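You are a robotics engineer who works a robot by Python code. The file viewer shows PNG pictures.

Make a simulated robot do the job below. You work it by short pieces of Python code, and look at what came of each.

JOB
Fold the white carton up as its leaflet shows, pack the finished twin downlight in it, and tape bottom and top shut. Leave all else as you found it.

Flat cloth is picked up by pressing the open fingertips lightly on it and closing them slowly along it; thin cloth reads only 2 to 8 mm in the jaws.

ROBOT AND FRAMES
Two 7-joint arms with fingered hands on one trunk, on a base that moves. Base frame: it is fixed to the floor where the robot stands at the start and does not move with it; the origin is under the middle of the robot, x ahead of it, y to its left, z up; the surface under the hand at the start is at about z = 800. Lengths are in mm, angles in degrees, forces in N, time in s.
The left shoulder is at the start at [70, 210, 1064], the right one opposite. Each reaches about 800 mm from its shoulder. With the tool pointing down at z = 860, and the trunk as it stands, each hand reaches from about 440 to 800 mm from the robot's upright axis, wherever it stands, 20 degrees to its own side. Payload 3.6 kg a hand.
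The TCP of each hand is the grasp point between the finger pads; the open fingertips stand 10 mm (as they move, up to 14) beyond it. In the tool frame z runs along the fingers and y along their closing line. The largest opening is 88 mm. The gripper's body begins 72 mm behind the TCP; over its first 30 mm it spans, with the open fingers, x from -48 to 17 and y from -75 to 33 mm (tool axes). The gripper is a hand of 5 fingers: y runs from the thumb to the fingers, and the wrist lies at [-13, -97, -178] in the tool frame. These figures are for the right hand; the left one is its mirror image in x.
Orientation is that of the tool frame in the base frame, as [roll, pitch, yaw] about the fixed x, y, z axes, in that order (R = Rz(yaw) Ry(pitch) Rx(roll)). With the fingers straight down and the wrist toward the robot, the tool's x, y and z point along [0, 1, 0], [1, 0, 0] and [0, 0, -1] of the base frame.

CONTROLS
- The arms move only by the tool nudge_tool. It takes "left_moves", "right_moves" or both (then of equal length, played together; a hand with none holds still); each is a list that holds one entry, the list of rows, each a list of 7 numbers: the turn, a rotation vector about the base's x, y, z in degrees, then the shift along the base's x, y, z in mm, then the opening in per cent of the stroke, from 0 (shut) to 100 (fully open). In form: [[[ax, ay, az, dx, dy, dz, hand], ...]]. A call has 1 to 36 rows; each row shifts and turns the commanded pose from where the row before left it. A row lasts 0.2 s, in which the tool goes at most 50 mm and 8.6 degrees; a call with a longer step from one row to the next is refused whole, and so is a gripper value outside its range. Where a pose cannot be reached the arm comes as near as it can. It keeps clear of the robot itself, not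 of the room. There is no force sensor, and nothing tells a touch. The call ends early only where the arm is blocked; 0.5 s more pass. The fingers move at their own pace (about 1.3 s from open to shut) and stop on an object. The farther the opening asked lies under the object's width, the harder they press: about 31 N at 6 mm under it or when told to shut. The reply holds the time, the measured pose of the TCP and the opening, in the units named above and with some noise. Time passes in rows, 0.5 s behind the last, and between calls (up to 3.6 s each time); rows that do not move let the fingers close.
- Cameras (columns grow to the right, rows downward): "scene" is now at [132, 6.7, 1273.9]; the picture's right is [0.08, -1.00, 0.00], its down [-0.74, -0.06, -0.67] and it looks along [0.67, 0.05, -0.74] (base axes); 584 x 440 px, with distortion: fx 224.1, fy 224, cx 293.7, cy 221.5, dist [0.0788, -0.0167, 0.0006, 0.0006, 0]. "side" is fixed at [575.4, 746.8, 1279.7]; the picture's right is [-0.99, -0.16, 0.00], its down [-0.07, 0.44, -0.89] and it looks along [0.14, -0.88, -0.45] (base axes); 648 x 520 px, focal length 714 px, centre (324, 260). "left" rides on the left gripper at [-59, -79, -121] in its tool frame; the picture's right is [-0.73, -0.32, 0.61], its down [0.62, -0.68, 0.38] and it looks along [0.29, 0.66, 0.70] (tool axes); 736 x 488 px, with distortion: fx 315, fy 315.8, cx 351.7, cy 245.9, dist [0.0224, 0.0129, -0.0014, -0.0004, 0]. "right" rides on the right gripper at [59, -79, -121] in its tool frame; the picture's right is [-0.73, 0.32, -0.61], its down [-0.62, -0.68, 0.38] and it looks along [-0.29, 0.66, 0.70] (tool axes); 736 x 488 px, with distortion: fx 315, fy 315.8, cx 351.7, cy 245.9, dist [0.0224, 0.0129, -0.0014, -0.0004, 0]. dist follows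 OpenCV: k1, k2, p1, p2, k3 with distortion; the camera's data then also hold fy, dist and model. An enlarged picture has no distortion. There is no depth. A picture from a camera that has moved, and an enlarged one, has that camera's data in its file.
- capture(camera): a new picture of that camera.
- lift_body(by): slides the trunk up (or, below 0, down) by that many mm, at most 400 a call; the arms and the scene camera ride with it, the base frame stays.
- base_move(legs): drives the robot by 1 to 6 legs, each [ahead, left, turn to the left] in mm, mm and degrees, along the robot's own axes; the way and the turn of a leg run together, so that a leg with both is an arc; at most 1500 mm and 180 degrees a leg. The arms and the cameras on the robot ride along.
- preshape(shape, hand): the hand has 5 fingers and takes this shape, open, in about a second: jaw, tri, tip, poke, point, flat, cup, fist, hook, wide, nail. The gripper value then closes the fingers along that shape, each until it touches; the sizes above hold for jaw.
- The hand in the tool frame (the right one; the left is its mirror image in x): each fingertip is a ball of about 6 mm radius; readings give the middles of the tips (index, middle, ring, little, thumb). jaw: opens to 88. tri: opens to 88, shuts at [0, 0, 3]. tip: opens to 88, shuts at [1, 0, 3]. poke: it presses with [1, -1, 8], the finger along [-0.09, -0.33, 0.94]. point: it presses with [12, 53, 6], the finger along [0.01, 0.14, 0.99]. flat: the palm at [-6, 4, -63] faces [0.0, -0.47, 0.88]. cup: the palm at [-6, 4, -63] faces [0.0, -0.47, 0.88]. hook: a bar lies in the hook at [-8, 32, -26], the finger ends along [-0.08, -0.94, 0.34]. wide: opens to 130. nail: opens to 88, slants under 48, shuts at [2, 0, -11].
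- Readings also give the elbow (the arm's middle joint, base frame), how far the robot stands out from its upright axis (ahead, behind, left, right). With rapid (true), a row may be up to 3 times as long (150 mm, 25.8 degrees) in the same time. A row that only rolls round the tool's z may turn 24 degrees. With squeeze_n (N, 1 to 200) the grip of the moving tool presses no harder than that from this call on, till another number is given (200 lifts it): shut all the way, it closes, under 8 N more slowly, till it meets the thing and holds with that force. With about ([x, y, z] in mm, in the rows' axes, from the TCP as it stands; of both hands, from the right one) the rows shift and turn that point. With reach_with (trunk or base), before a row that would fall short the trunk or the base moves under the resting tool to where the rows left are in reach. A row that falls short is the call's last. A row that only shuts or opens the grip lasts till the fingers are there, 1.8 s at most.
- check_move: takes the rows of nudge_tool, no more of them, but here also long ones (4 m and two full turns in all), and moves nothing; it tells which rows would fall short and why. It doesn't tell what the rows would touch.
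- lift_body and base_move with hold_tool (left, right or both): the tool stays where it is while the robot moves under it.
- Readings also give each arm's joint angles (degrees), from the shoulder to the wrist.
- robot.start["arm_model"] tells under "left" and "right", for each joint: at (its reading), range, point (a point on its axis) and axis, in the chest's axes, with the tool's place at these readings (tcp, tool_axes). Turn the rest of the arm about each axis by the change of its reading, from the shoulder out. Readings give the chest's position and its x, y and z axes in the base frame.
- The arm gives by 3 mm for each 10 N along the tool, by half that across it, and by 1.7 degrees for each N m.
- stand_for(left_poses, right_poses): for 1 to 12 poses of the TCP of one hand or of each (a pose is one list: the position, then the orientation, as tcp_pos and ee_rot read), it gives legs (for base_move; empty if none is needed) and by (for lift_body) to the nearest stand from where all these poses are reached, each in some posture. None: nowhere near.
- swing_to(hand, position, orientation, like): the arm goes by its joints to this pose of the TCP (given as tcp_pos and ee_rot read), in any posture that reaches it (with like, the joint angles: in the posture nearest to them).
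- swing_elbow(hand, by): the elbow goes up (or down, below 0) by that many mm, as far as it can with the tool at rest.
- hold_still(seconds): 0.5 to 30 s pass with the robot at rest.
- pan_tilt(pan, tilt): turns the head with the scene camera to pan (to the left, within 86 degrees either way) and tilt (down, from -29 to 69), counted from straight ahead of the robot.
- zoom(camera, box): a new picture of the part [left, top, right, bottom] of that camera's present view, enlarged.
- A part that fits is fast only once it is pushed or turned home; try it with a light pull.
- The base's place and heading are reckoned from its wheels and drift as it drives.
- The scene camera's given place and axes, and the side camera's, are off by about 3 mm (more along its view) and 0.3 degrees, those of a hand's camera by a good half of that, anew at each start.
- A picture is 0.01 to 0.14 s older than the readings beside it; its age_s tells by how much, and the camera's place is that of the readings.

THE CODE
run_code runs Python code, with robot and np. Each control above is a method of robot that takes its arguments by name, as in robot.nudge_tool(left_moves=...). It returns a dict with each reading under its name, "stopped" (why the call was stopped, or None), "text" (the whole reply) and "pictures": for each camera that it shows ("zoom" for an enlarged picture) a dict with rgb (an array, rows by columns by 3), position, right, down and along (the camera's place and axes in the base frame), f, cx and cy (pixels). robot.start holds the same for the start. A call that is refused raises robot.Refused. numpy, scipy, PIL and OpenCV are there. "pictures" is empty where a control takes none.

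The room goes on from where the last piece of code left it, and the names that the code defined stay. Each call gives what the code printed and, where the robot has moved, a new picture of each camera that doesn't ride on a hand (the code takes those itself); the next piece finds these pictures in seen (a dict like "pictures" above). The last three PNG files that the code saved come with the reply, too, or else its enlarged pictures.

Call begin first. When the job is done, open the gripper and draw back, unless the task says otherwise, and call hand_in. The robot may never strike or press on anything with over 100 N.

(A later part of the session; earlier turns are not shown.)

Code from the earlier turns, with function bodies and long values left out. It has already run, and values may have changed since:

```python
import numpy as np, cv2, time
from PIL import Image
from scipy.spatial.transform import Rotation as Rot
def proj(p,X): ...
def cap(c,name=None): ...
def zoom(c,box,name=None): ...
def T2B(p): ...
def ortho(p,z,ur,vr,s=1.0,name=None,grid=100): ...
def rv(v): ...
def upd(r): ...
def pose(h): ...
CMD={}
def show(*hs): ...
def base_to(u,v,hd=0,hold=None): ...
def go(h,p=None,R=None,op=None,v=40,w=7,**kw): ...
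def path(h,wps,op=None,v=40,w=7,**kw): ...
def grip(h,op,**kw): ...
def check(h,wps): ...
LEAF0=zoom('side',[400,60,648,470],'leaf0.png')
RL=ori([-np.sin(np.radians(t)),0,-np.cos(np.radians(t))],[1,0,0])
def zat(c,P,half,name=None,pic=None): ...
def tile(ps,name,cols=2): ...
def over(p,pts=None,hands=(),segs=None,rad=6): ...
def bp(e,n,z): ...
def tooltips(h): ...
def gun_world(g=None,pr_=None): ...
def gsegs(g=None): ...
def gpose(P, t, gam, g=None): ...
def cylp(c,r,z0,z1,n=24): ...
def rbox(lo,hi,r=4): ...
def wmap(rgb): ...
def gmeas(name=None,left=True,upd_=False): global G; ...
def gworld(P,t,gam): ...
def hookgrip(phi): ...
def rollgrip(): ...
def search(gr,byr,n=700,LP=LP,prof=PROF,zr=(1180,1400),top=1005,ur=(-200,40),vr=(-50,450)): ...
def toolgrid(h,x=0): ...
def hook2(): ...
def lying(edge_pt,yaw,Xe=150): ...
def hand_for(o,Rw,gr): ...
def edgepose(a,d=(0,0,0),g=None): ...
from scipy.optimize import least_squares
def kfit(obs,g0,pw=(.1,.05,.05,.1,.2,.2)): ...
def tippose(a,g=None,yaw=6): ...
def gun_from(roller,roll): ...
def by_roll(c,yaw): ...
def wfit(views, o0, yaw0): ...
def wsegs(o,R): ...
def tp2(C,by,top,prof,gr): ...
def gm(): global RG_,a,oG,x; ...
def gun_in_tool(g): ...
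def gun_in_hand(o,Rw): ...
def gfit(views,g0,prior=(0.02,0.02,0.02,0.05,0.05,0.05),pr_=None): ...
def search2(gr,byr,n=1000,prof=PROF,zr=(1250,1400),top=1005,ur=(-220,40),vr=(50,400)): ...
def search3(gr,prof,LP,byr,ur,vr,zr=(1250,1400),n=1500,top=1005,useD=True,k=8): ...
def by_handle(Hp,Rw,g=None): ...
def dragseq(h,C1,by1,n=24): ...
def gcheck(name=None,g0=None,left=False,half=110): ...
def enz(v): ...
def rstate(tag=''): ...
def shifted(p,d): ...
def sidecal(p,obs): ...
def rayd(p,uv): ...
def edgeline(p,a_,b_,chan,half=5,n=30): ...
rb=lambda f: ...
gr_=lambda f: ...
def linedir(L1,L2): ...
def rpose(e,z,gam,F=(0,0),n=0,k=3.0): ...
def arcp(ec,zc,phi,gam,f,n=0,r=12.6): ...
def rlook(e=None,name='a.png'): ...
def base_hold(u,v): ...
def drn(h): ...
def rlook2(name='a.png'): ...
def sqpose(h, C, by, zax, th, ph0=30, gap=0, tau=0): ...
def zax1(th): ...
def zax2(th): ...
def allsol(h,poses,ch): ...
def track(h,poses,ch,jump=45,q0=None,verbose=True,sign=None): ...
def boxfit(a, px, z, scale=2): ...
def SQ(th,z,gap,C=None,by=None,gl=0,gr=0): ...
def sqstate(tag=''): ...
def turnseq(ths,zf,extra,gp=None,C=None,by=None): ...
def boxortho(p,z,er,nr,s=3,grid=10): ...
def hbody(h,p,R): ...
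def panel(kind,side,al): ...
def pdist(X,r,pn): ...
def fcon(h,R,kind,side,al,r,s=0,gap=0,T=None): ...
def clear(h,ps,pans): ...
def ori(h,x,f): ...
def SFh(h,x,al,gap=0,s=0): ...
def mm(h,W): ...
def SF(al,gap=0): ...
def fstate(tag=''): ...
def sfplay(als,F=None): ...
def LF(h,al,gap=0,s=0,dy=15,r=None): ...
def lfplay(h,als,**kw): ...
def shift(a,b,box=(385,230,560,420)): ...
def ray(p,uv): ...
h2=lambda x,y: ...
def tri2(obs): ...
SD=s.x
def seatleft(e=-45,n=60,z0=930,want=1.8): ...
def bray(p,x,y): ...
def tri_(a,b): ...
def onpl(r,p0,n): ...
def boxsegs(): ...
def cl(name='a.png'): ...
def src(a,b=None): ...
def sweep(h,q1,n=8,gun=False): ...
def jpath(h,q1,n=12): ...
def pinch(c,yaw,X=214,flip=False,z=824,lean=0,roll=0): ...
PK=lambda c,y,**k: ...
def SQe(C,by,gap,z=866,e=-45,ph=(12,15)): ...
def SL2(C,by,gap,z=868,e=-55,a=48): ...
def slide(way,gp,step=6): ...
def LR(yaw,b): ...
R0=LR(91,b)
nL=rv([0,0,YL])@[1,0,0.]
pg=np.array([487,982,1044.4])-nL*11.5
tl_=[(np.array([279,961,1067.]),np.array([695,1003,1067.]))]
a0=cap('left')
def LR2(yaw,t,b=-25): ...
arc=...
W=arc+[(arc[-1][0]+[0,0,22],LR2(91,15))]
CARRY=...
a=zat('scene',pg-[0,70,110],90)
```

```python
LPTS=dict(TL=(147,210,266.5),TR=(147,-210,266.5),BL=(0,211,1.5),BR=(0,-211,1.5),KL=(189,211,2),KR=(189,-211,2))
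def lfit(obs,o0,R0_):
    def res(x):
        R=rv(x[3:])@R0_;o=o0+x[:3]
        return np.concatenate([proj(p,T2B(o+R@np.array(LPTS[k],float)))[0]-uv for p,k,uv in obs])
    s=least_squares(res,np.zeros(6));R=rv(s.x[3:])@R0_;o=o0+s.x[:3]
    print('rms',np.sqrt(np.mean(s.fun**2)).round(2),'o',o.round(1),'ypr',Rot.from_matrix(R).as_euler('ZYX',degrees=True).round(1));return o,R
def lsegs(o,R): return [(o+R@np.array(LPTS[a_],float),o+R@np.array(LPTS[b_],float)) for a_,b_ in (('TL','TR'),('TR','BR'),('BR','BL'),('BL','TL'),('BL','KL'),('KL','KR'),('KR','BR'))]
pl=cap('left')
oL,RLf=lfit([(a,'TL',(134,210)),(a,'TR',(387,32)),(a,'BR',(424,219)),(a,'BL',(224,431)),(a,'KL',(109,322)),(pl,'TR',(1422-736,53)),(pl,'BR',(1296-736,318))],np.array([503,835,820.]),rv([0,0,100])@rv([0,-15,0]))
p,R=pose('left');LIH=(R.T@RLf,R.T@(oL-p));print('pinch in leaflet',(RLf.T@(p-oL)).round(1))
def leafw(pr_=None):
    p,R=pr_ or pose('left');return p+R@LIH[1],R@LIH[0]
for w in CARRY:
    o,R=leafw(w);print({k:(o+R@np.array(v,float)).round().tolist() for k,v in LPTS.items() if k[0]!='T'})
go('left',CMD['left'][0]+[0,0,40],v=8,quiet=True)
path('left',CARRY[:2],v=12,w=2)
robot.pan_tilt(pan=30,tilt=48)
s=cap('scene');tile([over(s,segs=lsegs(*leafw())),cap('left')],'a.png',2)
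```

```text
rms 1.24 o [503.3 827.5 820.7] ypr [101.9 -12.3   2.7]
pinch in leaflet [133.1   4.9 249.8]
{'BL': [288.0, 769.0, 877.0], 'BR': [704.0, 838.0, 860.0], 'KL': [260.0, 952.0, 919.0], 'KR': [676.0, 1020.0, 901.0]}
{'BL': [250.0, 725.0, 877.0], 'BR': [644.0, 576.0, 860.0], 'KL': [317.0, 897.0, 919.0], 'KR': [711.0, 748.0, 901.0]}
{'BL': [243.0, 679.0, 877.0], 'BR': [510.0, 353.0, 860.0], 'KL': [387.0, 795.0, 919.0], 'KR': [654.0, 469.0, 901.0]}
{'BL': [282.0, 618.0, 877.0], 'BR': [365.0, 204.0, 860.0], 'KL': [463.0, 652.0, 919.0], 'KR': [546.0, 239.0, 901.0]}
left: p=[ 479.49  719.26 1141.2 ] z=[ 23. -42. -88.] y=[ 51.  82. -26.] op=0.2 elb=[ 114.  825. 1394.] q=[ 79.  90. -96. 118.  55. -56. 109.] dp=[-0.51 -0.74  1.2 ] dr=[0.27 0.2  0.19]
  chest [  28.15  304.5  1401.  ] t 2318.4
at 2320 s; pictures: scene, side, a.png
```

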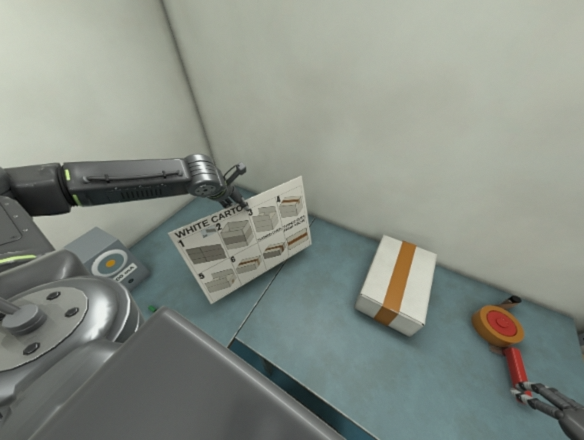

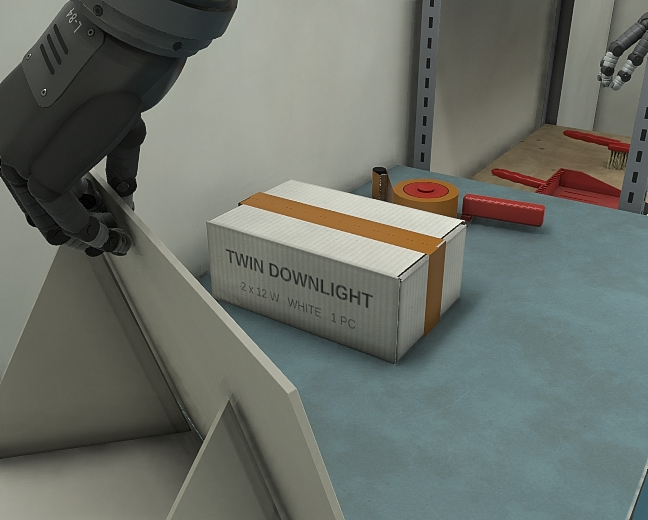

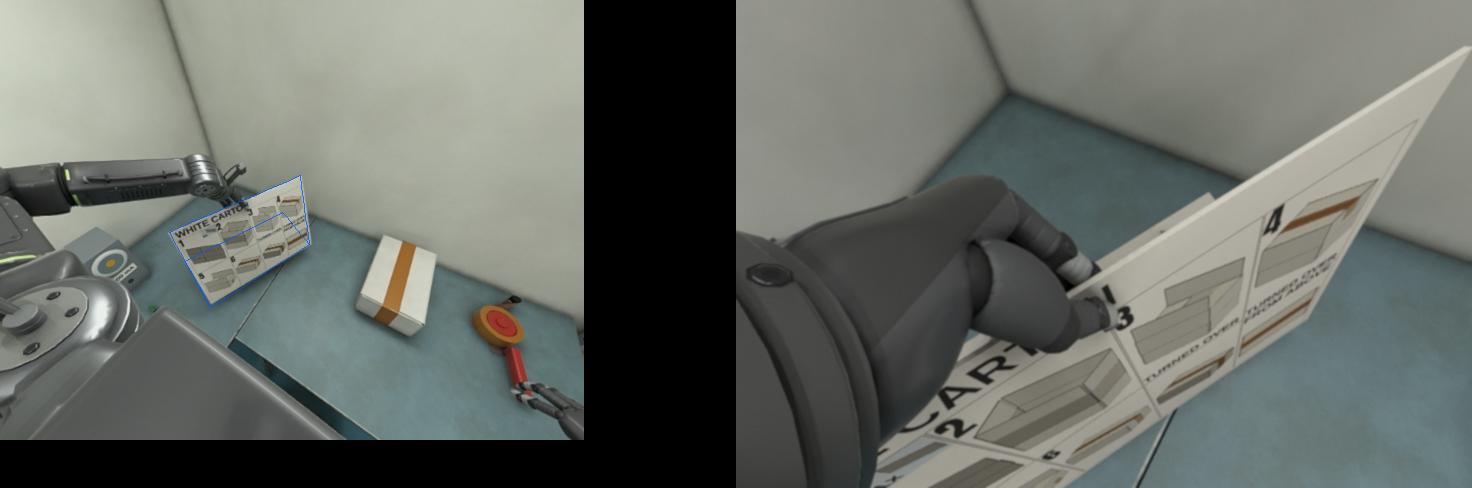

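```python
pr0,Rr0=CMD['right']
for tgt in ((170,-110,960),(200,-110,1000)):
    r=check('right',[((290,-70,1060),Rr0),(tgt,Rr0)])
    if 'every row' in r['text']:
        path('right',[((290,-70,1060),Rr0),(tgt,Rr0)],v=20);break
CARRY2=[(np.array(p,float),LR2(y,15)) for p,y in (((440,660,1150),30),((405,620,1155),5),((378,570,1160),-10),((376,400,1160),-10),((376,270,1160),-10))]
for w in CARRY2:
    o,R=leafw(w);print({k:(o+R@np.array(v,float)).round().tolist() for k,v in LPTS.items() if k[0]!='T'})
r=check('left',CARRY2)
```

```text
right every row is in reach
right fingertips at the last pose, as now bent (base frame): [[152.0, -154.0, 964.0], [159.0, -166.0, 965.0], [162.0, -180.0, 968.0], [161.0, -194.0, 984.0], [61.0, -183.0, 950.0]]
right: p=[ 167.2  -111.02  961.3 ] z=[ 13.  11. -98.] y=[77. 62. 18.] op=87.0 elb=[-115. -110. 1323.] q=[ 104.  142. -146.  105.  128.  -42. -108.] dp=[-2.8  -1.02  1.3 ] dr=[0. 0. 0.]
  chest [  26.95  305.71 1399.8 ] t 2323.3
{'BL': [239.0, 772.0, 887.0], 'BR': [518.0, 456.0, 870.0], 'KL': [379.0, 893.0, 929.0], 'KR': [657.0, 576.0, 911.0]}
{'BL': [271.0, 807.0, 892.0], 'BR': [389.0, 402.0, 875.0], 'KL': [448.0, 857.0, 934.0], 'KR': [567.0, 452.0, 916.0]}
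{'BL': [296.0, 785.0, 897.0], 'BR': [306.0, 364.0, 880.0], 'KL': [481.0, 788.0, 939.0], 'KR': [491.0, 366.0, 921.0]}
{'BL': [294.0, 615.0, 897.0], 'BR': [304.0, 194.0, 880.0], 'KL': [479.0, 618.0, 939.0], 'KR': [489.0, 196.0, 921.0]}
{'BL': [294.0, 485.0, 897.0], 'BR': [304.0, 64.0, 880.0], 'KL': [479.0, 488.0, 939.0], 'KR': [489.0, 66.0, 921.0]}
left every row is in reach
left fingertips at the last pose, as now bent (base frame): [[452.0, 86.0, 1158.0], [457.0, 97.0, 1154.0], [464.0, 111.0, 1151.0], [471.0, 124.0, 1155.0], [446.0, 96.0, 1160.0]]
at 2323 s; pictures: scene, side
```

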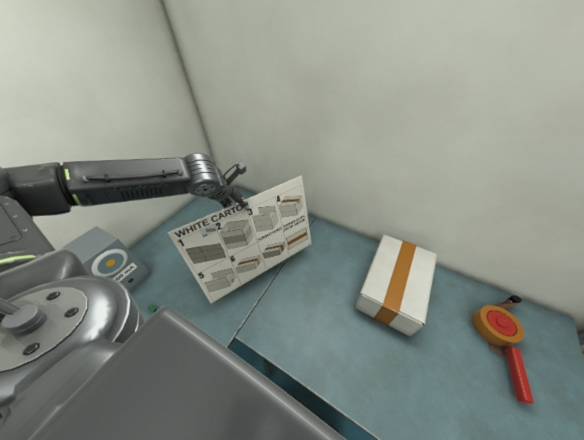

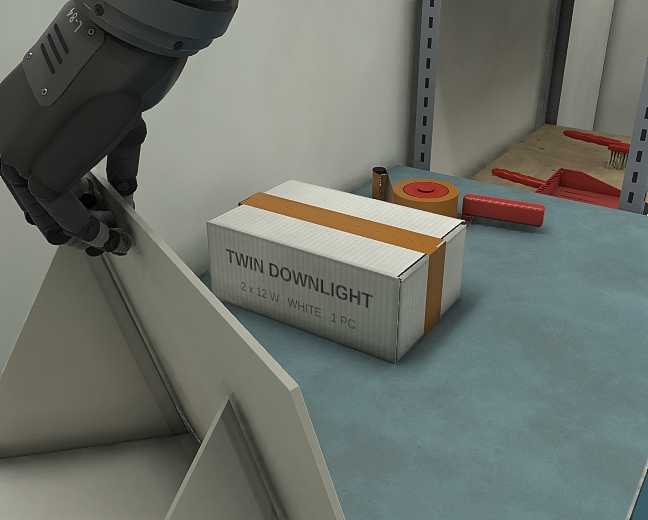

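```python
path('left',CARRY2[:3],v=10,w=1.6)
upd(robot.hold_still(seconds=1.5))
robot.pan_tilt(pan=25,tilt=55)
s=cap('scene');tile([over(s,segs=lsegs(*leafw())),over(cap('left'),segs=lsegs(*leafw())),over(shifted(cap('side'),SD),segs=lsegs(*leafw()))],'a.png',2);print(tooltips('left').round(1))
```

```text
left: p=[ 376.79  569.18 1160.8 ] z=[-31. -37. -88.] y=[ 95. -17. -26.] op=0.2 elb=[ 103.  823. 1393.] q=[ 76.  92. -90. 132.  88. -49.  38.] dp=[-1.21 -0.82  0.8 ] dr=[0.2  0.11 0.07]
  chest [  27.15  305.03 1400.5 ] t 2333.8
[[ -4.6   3.4   3.8]
 [  8.9   3.3   3.1]
 [ 23.3   1.6   0.4]
 [ 35.3  -0.7 -10.4]
 [ -0.4  -7.6   3.2]]
at 2336 s; pictures: scene, side, a.png
```

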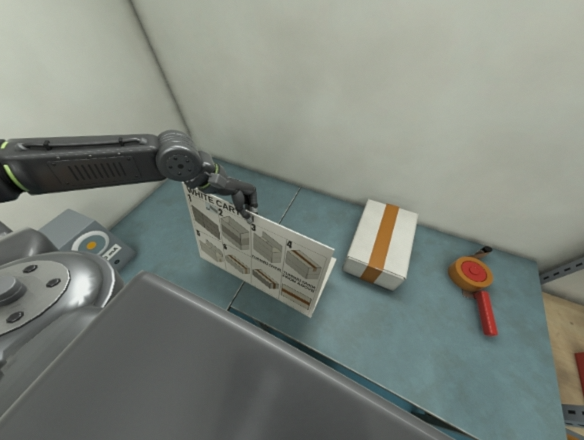

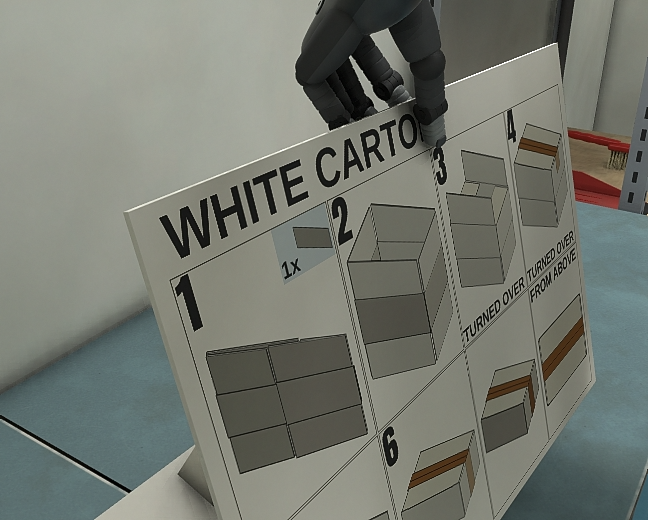

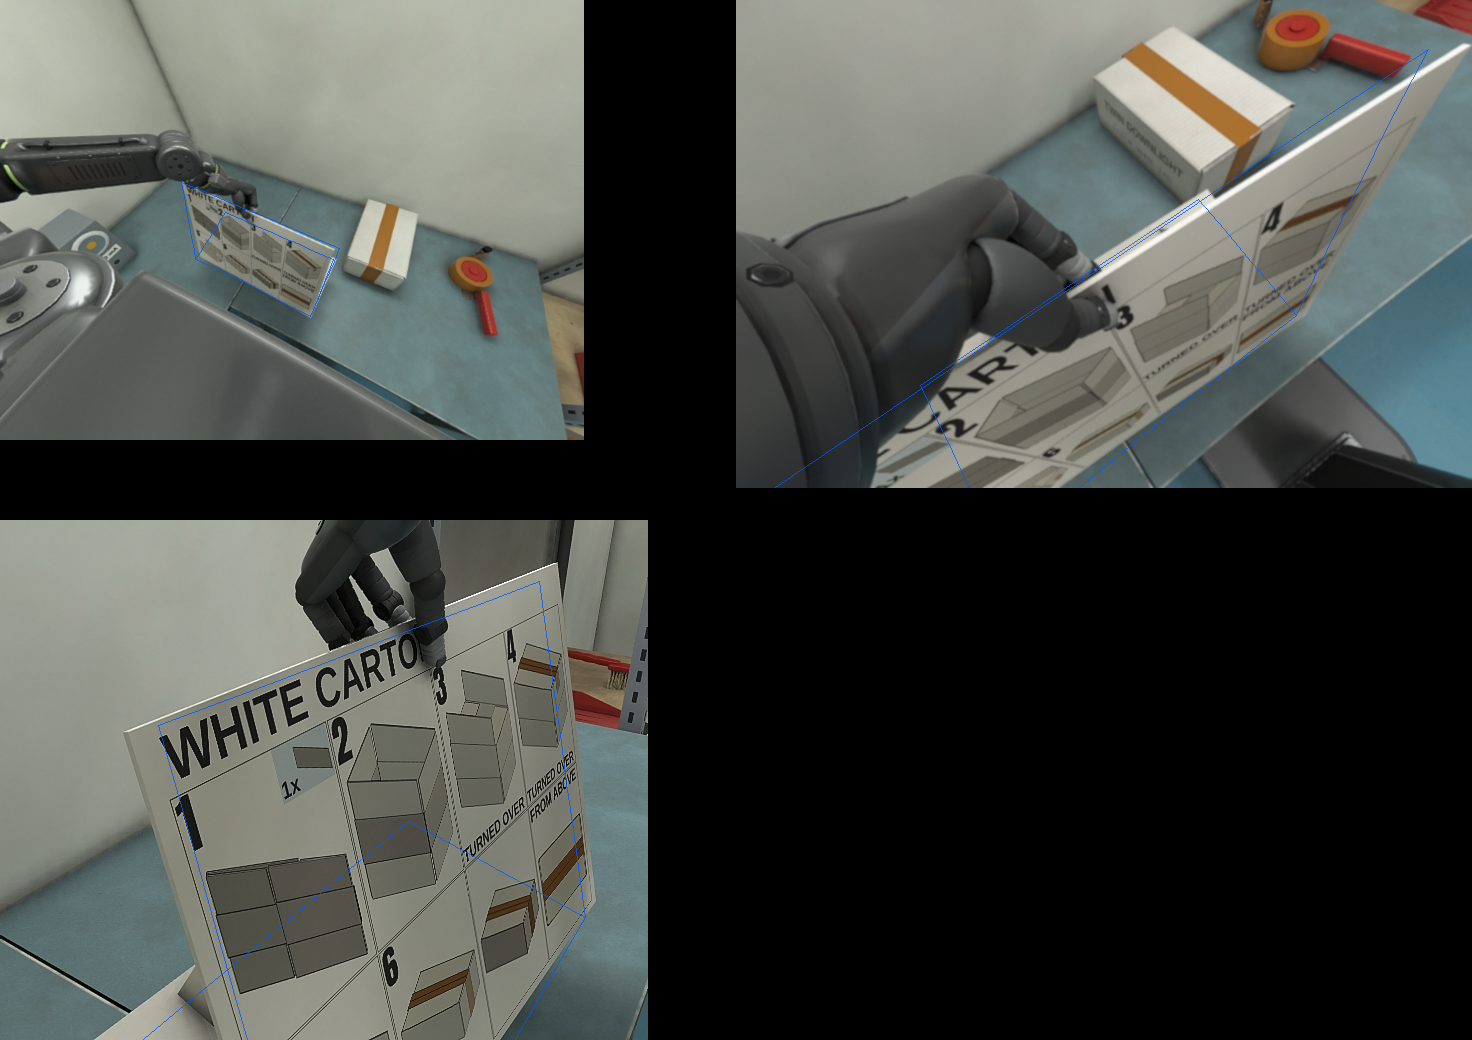

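```python
pl=cap('left');a=zoom('scene',[170,170,370,321])
tile([a,pl],'a.png',2)
```

```text
at 2336 s; pictures: a.png
```

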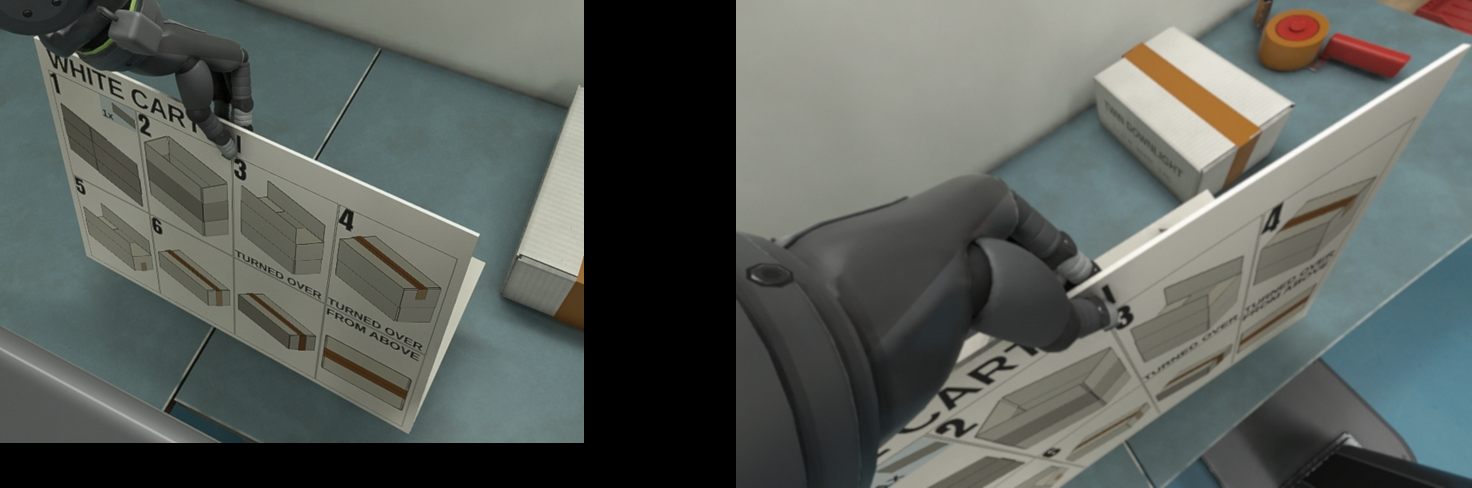

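```python
oL,RLf=lfit([(a,'TL',(34,38)),(a,'TR',(476,237)),(a,'BR',(409,432)),(a,'BL',(87,257)),(a,'KR',(484,263)),(pl,'TR',(1468-736,47)),(pl,'BR',(1306-736,316)),(pl,'KR',(1209-736,190))],*leafw())
p,R=pose('left');LIH=(R.T@RLf,R.T@(oL-p));print('pinch in leaflet',(RLf.T@(p-oL)).round(1))
# first place, in the frame of the start
LH=lfit([(LEAF0,'TL',(1085-648,657-520)),(LEAF0,'TR',(1240-648,548-520)),(LEAF0,'BL',(1240-648,1022-520)),(LEAF0,'KL',(1011-648,942-520))],np.array([287,123,800.5]),np.eye(3))
def o2n(P): return np.array([249.5,160,0])+rv([0,0,1.3])@(np.array(P,float)-[248,150,0])
print(o2n([287,123,800.5]),o2n(LH[0]))
path('left',[CARRY2[3]],v=12)
robot.pan_tilt(pan=5,tilt=55)
s=cap('scene');Image.fromarray(ortho(s,800.5,(200,900),(-380,700),0.9,grid=100)).save('a.png')
```

```text
rms 1.26 o [306.9 572.9 886. ] ypr [ -1.3 -14.6  -0.6]
pinch in leaflet [136.9  -4.7 248.4]
rms 1.09 o [284.  117.4 800.1] ypr [-0.3  1.1  0.3]
[289.1  133.89 800.5 ] [286.26 128.22 800.14]
left: p=[ 376.62  400.26 1160.9 ] z=[-30. -38. -88.] y=[ 95. -17. -26.] op=0.2 elb=[ 256.  775. 1368.] q=[ 82.  61. -95. 141.  61. -59.  86.] dp=[0.62 0.26 0.9 ] dr=[-0.12 -0.15 -0.01]
  chest [  27.36  304.8  1392.  ] t 2339.9
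at 2341 s; pictures: scene, side, a.png
```

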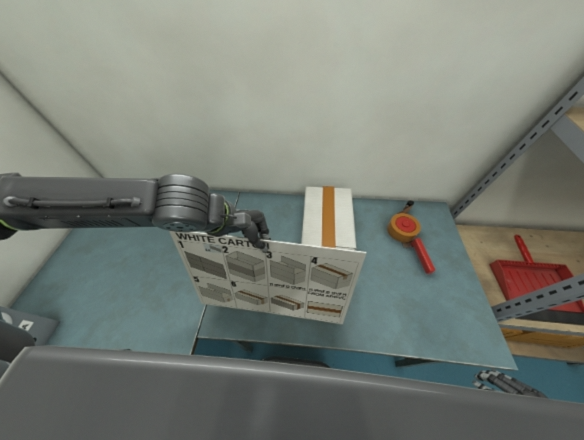

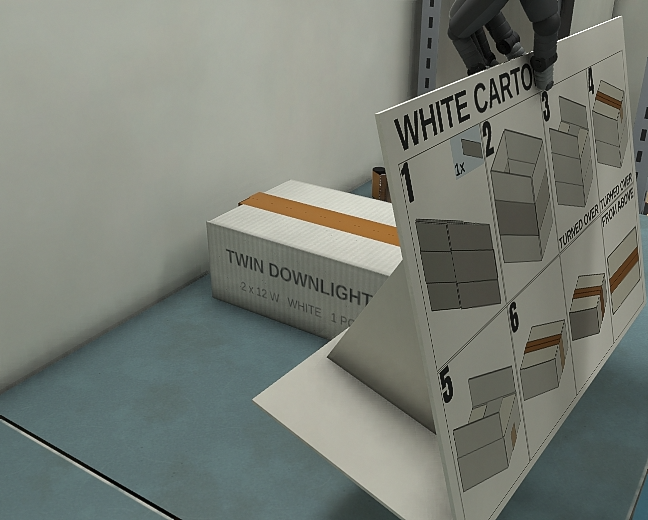

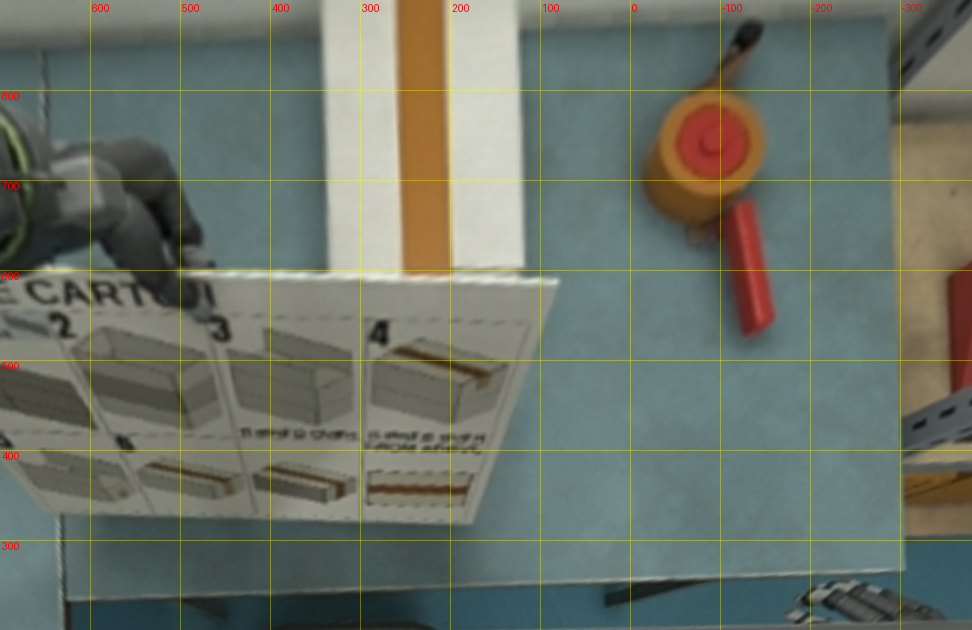

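```python
base_to(-25,190,1.5);show('left','right')
HOME=np.array([289,135,800.5]);HY=1.5;PIN=np.array([136.9,-4.7,248.4]);HYAW=HY-8.7
def lplace(th,dz=0,o=None,y=None):
    o=HOME if o is None else o;y=HY if y is None else y
    return o+rv([0,0,y])@rv([0,-th,0])@PIN+[0,0,dz],LR2(y-8.7,24-th*9/14.6)
W=[lplace(14.6,70),lplace(14.6,20),lplace(14.6,0),lplace(7,0),lplace(0,0)]
for w in W: print(w[0].round(1))
r=check('left',W+[(W[-1][0]+[40,0,70],W[-1][1])])
if 'every row' in r['text']: path('left',W[:2],v=8,w=1.5)
upd(robot.hold_still(seconds=1.5));robot.pan_tilt(pan=-3,tilt=55)
a=zat('scene',np.array([370,135,940]),135);pl=cap('left');sd=zoom('side',[400,60,648,470])
tile([over(a,segs=lsegs(*leafw())),over(pl,segs=lsegs(*leafw())),LEAF0,sd],'a.png',2)
```

```text
base [-23.49 185.47   0.  ] 1.5 None
left: p=[ 325.5   280.81 1161.5 ] z=[-30. -38. -87.] y=[ 95. -16. -26.] op=0.2 elb=[ 202.  655. 1365.] q=[ 82.  61. -95. 141.  61. -59.  86.] dp=[0. 0. 0.] dr=[0. 0. 0.]
right: p=[ 119.96 -231.8   961.6 ] z=[ 13.  11. -98.] y=[76. 62. 18.] op=87.0 elb=[-167. -233. 1320.] q=[ 102.  142. -145.  106.  128.  -42. -107.] dp=[0. 0. 0.] dr=[0. 0. 0.]
  chest [ -23.2   185.05 1392.1 ] t 2343.3
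[ 359.   132.1 1145.4]
[ 359.   132.1 1095.4]
[ 359.   132.1 1075.4]
[ 394.7  133.1 1063.7]
[ 426.   133.9 1048.9]
left every row is in reach
left fingertips at the last pose, as now bent (base frame): [[477.0, -75.0, 1116.0], [483.0, -62.0, 1111.0], [487.0, -49.0, 1109.0], [495.0, -36.0, 1113.0], [472.0, -65.0, 1119.0]]
left: p=[ 360.02  130.55 1095.6 ] z=[-29. -39. -87.] y=[ 96. -13. -26.] op=0.2 elb=[ 305.  515. 1306.] q=[ 72.  27. -97. 120.  44. -64. 104.] dp=[ 1.06 -1.58  0.21] dr=[-0.11  0.12 -0.33]
  chest [ -22.19  183.31 1400.1 ] t 2350.2
at 2353 s; pictures: scene, side, a.png
```

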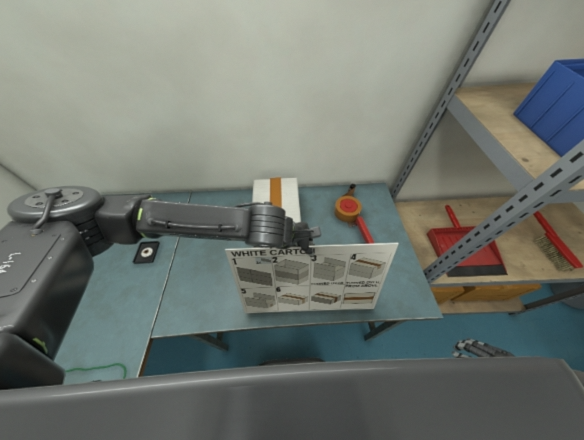

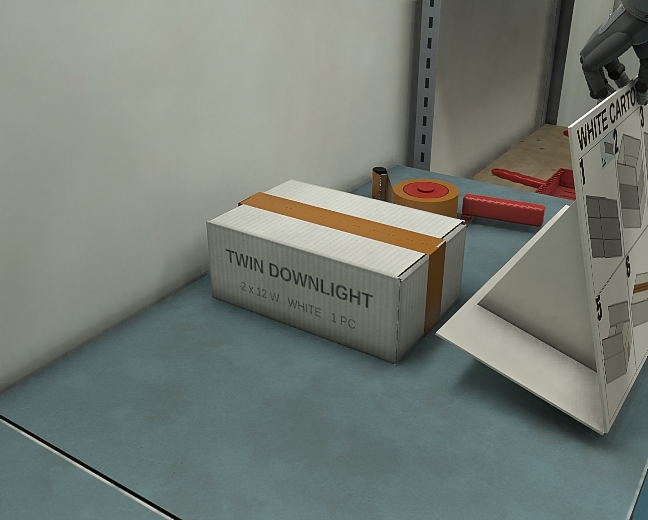

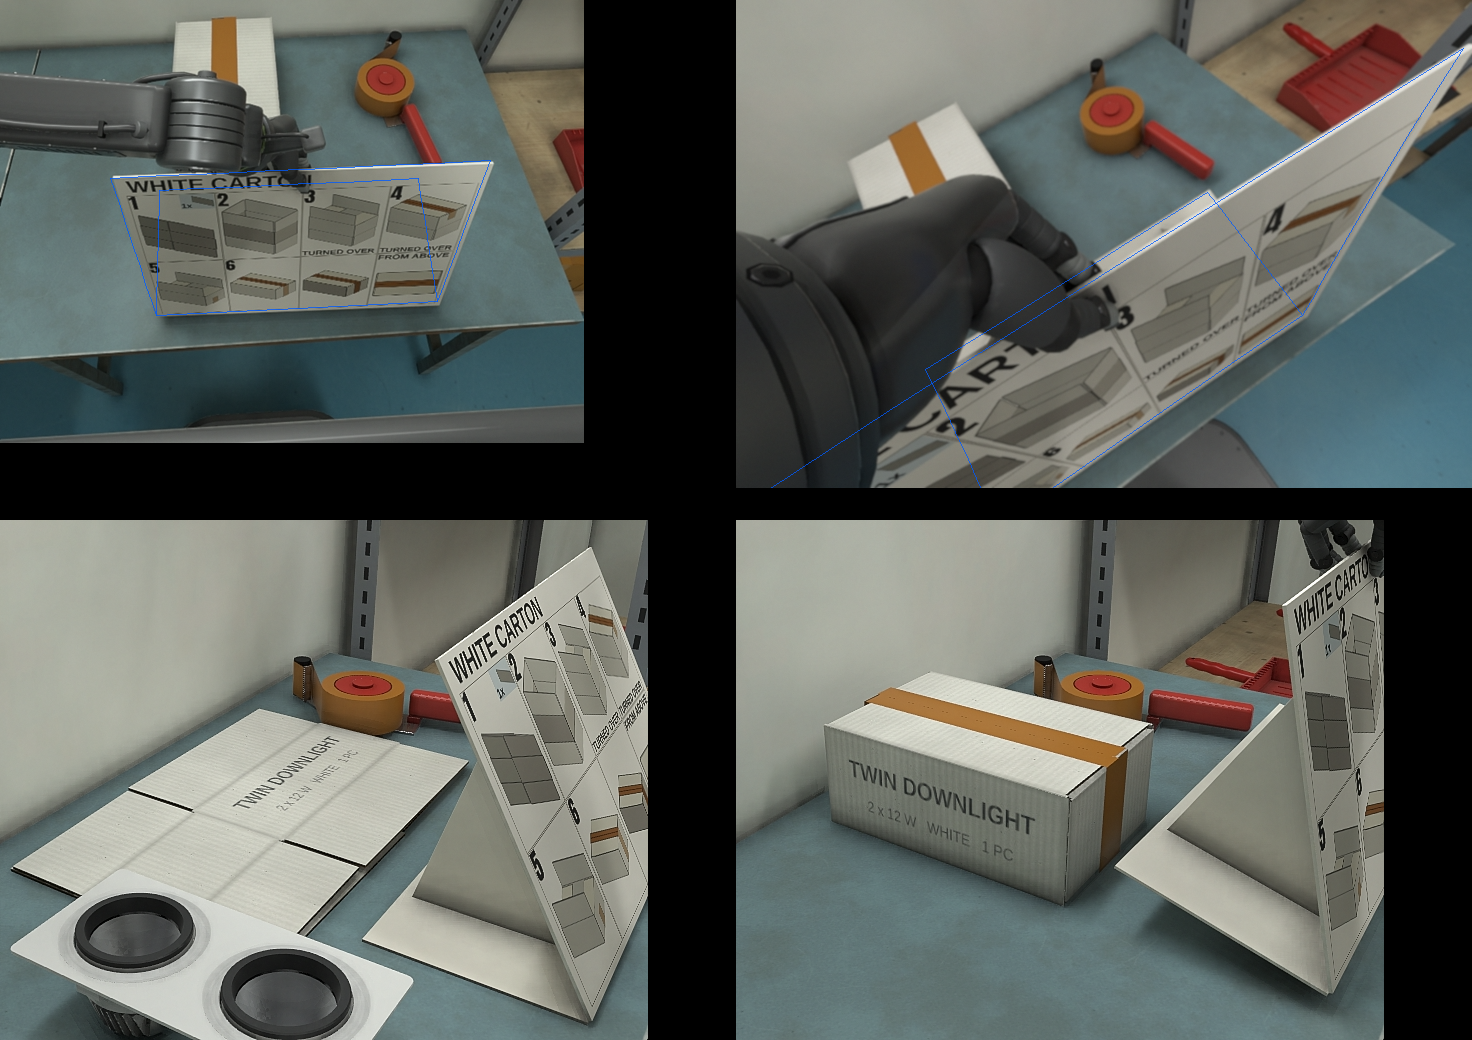

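```python
W=[lplace(14.6,2),lplace(14.6,-1)]+[lplace(t,-1) for t in (12,9,6,3,1,0)]
path('left',W,v=4,w=1)
upd(robot.hold_still(seconds=1.0))
sd=zoom('side',[400,60,648,470]);a=zat('scene',np.array([370,135,940]),135)
mix=(LEAF0['rgb'].astype(int)+sd['rgb'])//2
tile([LEAF0,sd,mix.astype('u1'),a],'a.png',2)
```

```text
left: p=[ 426.58  133.94 1047.7 ] z=[-41. -37. -83.] y=[ 91. -11. -40.] op=0.2 elb=[ 314.  489. 1302.] q=[ 72.  22. -98.  97.  62. -54.  86.] dp=[ 0.61  0.05 -0.2 ] dr=[-0.07 -0.34  0.  ]
  chest [ -21.98  182.09 1398.9 ] t 2358.7
at 2360 s; pictures: scene, side, a.png
```

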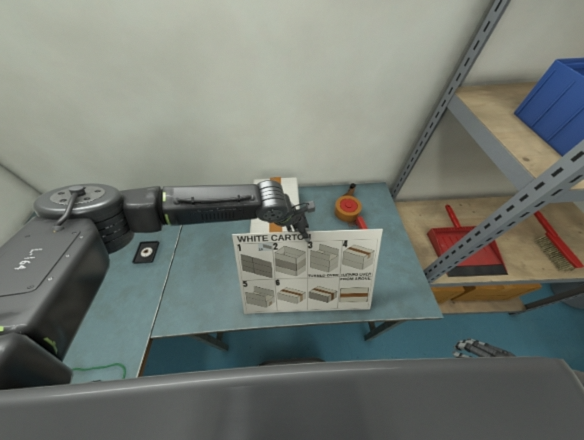

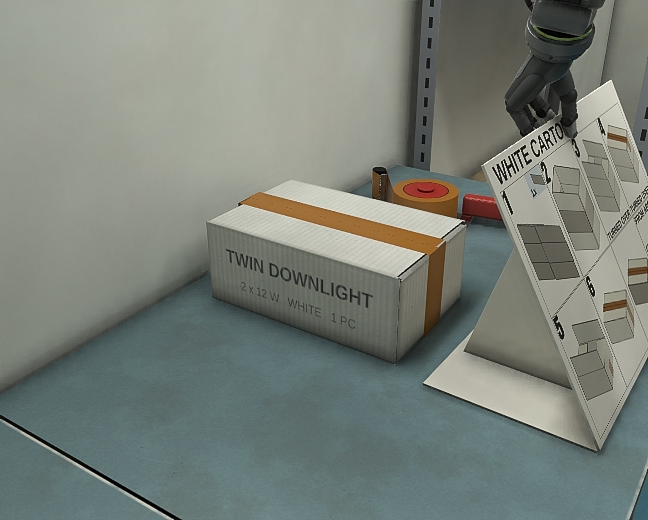

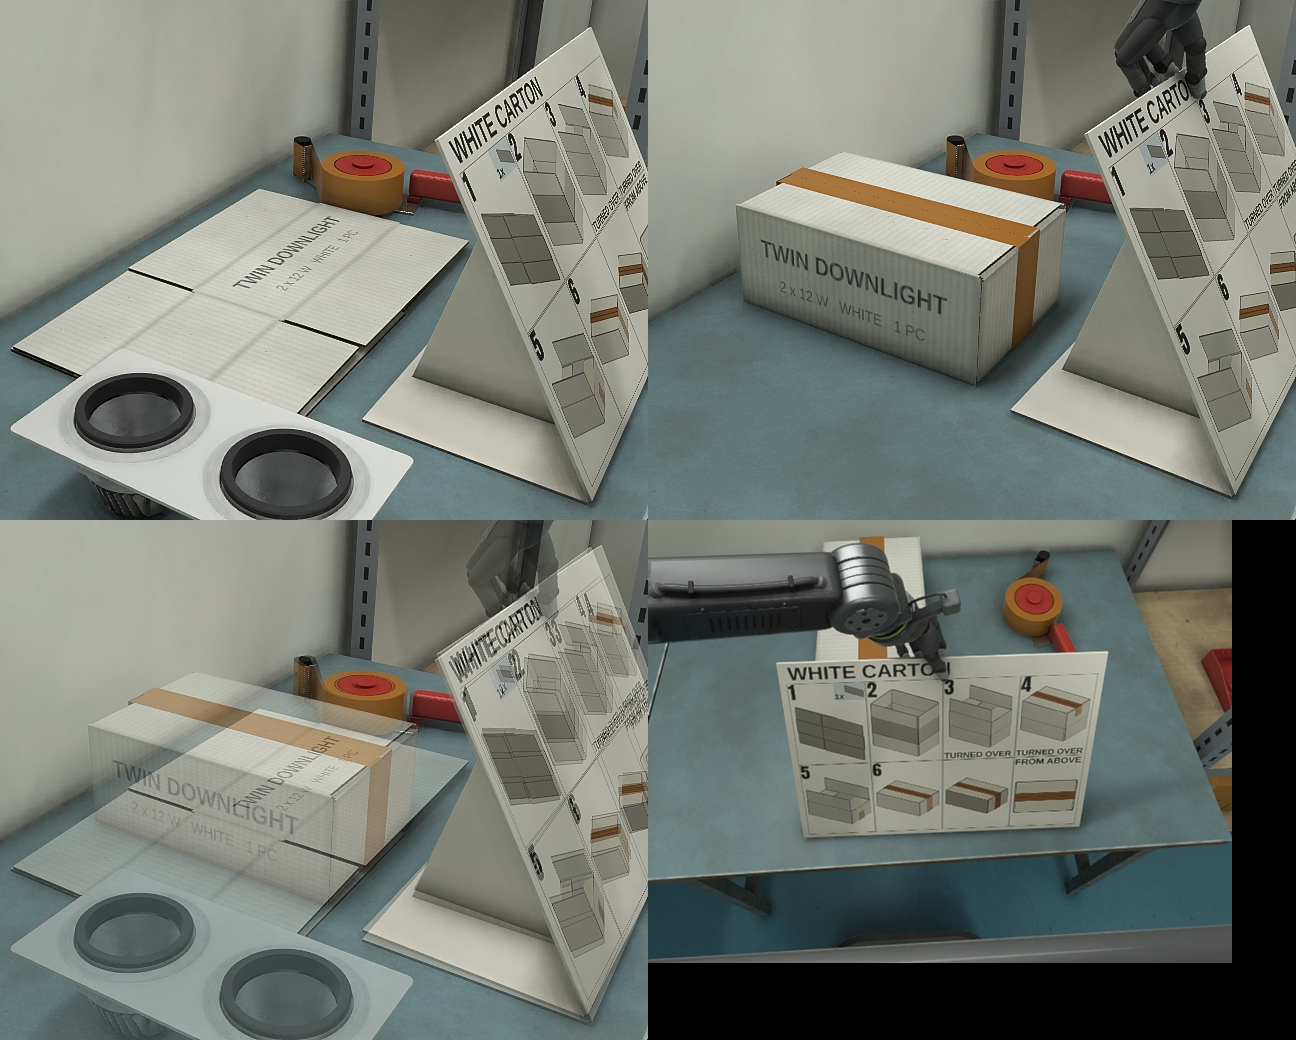

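```python
go('left',CMD['left'][0]+[4,2,-2.5],rv([0,0,1])@CMD['left'][1],v=2,w=0.5,quiet=True)
grip('left',30,quiet=True);grip('left',70,quiet=True,squeeze_n=200)
p,R=CMD['left']
W=[(p+np.array([0.5,0,0.866])*85,R),(p+[30,90,135],R),(np.array([400,430,1200.]),LR2(-20,0,-15))]
r=check('left',W)
path('left',W[:1],v=10,quiet=True)
if 'every row' in r['text']: path('left',W[1:],v=20,w=4)
sd=zoom('side',[400,60,648,470]);a=zat('scene',np.array([370,135,940]),135)
mix=(LEAF0['rgb'].astype(int)+sd['rgb'])//2
tile([LEAF0,sd,mix.astype('u1'),a],'a.png',2)
```

```text
left every row is in reach
left fingertips at the last pose, as now bent (base frame): [[562.0, 199.0, 1198.0], [573.0, 208.0, 1195.0], [583.0, 219.0, 1194.0], [593.0, 230.0, 1201.0], [513.0, 255.0, 1198.0]]
left: p=[ 398.8   430.18 1200.1 ] z=[ -9. -25. -97.] y=[ 94. -35.  -0.] op=60.6 elb=[  98.  699. 1392.] q=[ 81.  83. -87. 128.  81. -47.  31.] dp=[-1.2   0.18  0.1 ] dr=[-0.19  0.07 -0.2 ]
  chest [ -24.41  183.85 1399.4 ] t 2370.7
at 2371 s; pictures: scene, side, a.png
```

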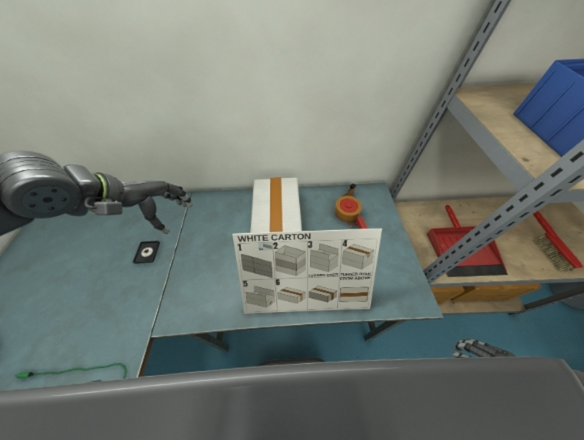

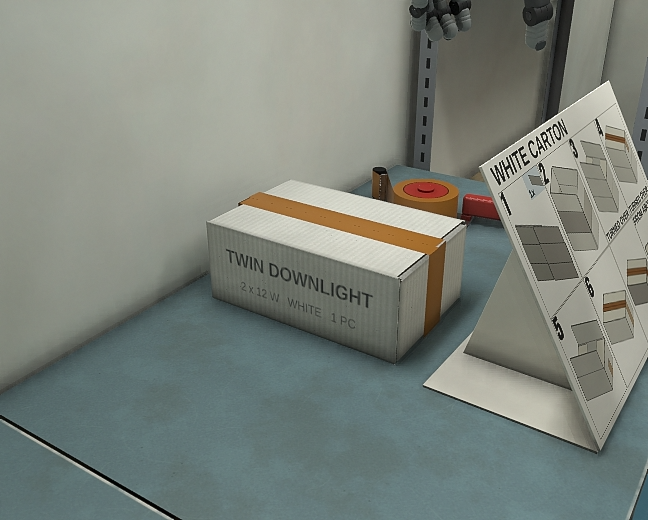

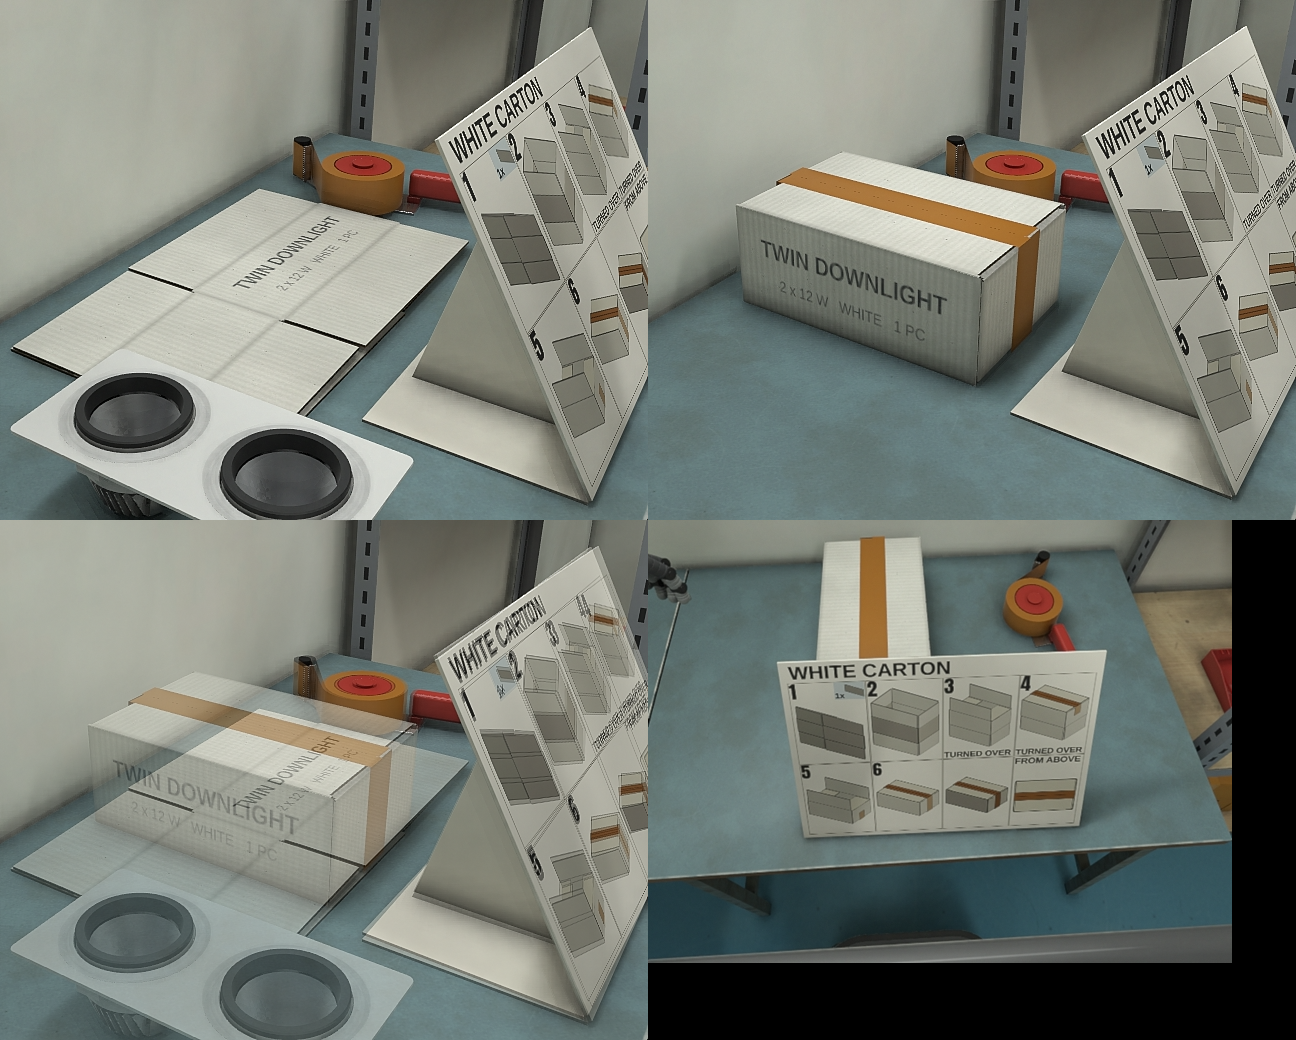

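```python
grip('left',100,quiet=True)
zl=zat('left',bp(0,0,880),150)
base_to(-150,185,1.5)
upd(robot.hold_still(seconds=20));show('left','right')
robot.pan_tilt(pan=24,tilt=48)
s=cap('scene');S0=robot.start['pictures']['scene']
tile([ortho(S0,800.5,(0,900),(-600,1300),0.7,grid=100),ortho(s,800.5,(0,900),(-600,1300),0.7,grid=100)],'a.png',1)
tile([zat('side',bp(0,0,860),150),zl,zat('side',bp(-140,0,900),60),zat('side',bp(140,0,910),60)],'b.png',2)
```

```text
base [-150.07  185.59    0.  ] 1.5 None
left: p=[ 273.27  428.48 1200.8 ] z=[ -9. -24. -97.] y=[ 94. -35.   0.] op=85.9 elb=[ -28.  699. 1394.] q=[ 81.  83. -87. 128.  81. -47.  31.] dp=[ 2.54 -1.27  0.2 ] dr=[ 0.03  0.09 -0.03]
right: p=[  -9.18 -230.85  962.  ] z=[ 13.  11. -99.] y=[77. 62. 17.] op=87.0 elb=[-290. -231. 1319.] q=[ 104.  142. -146.  105.  128.  -42. -108.] dp=[-1.35  2.03  0.4 ] dr=[0.01 0.14 0.  ]
  chest [-149.88  184.69 1399.  ] t 2393.4
at 2395 s; pictures: scene, side, a.png, b.png
```

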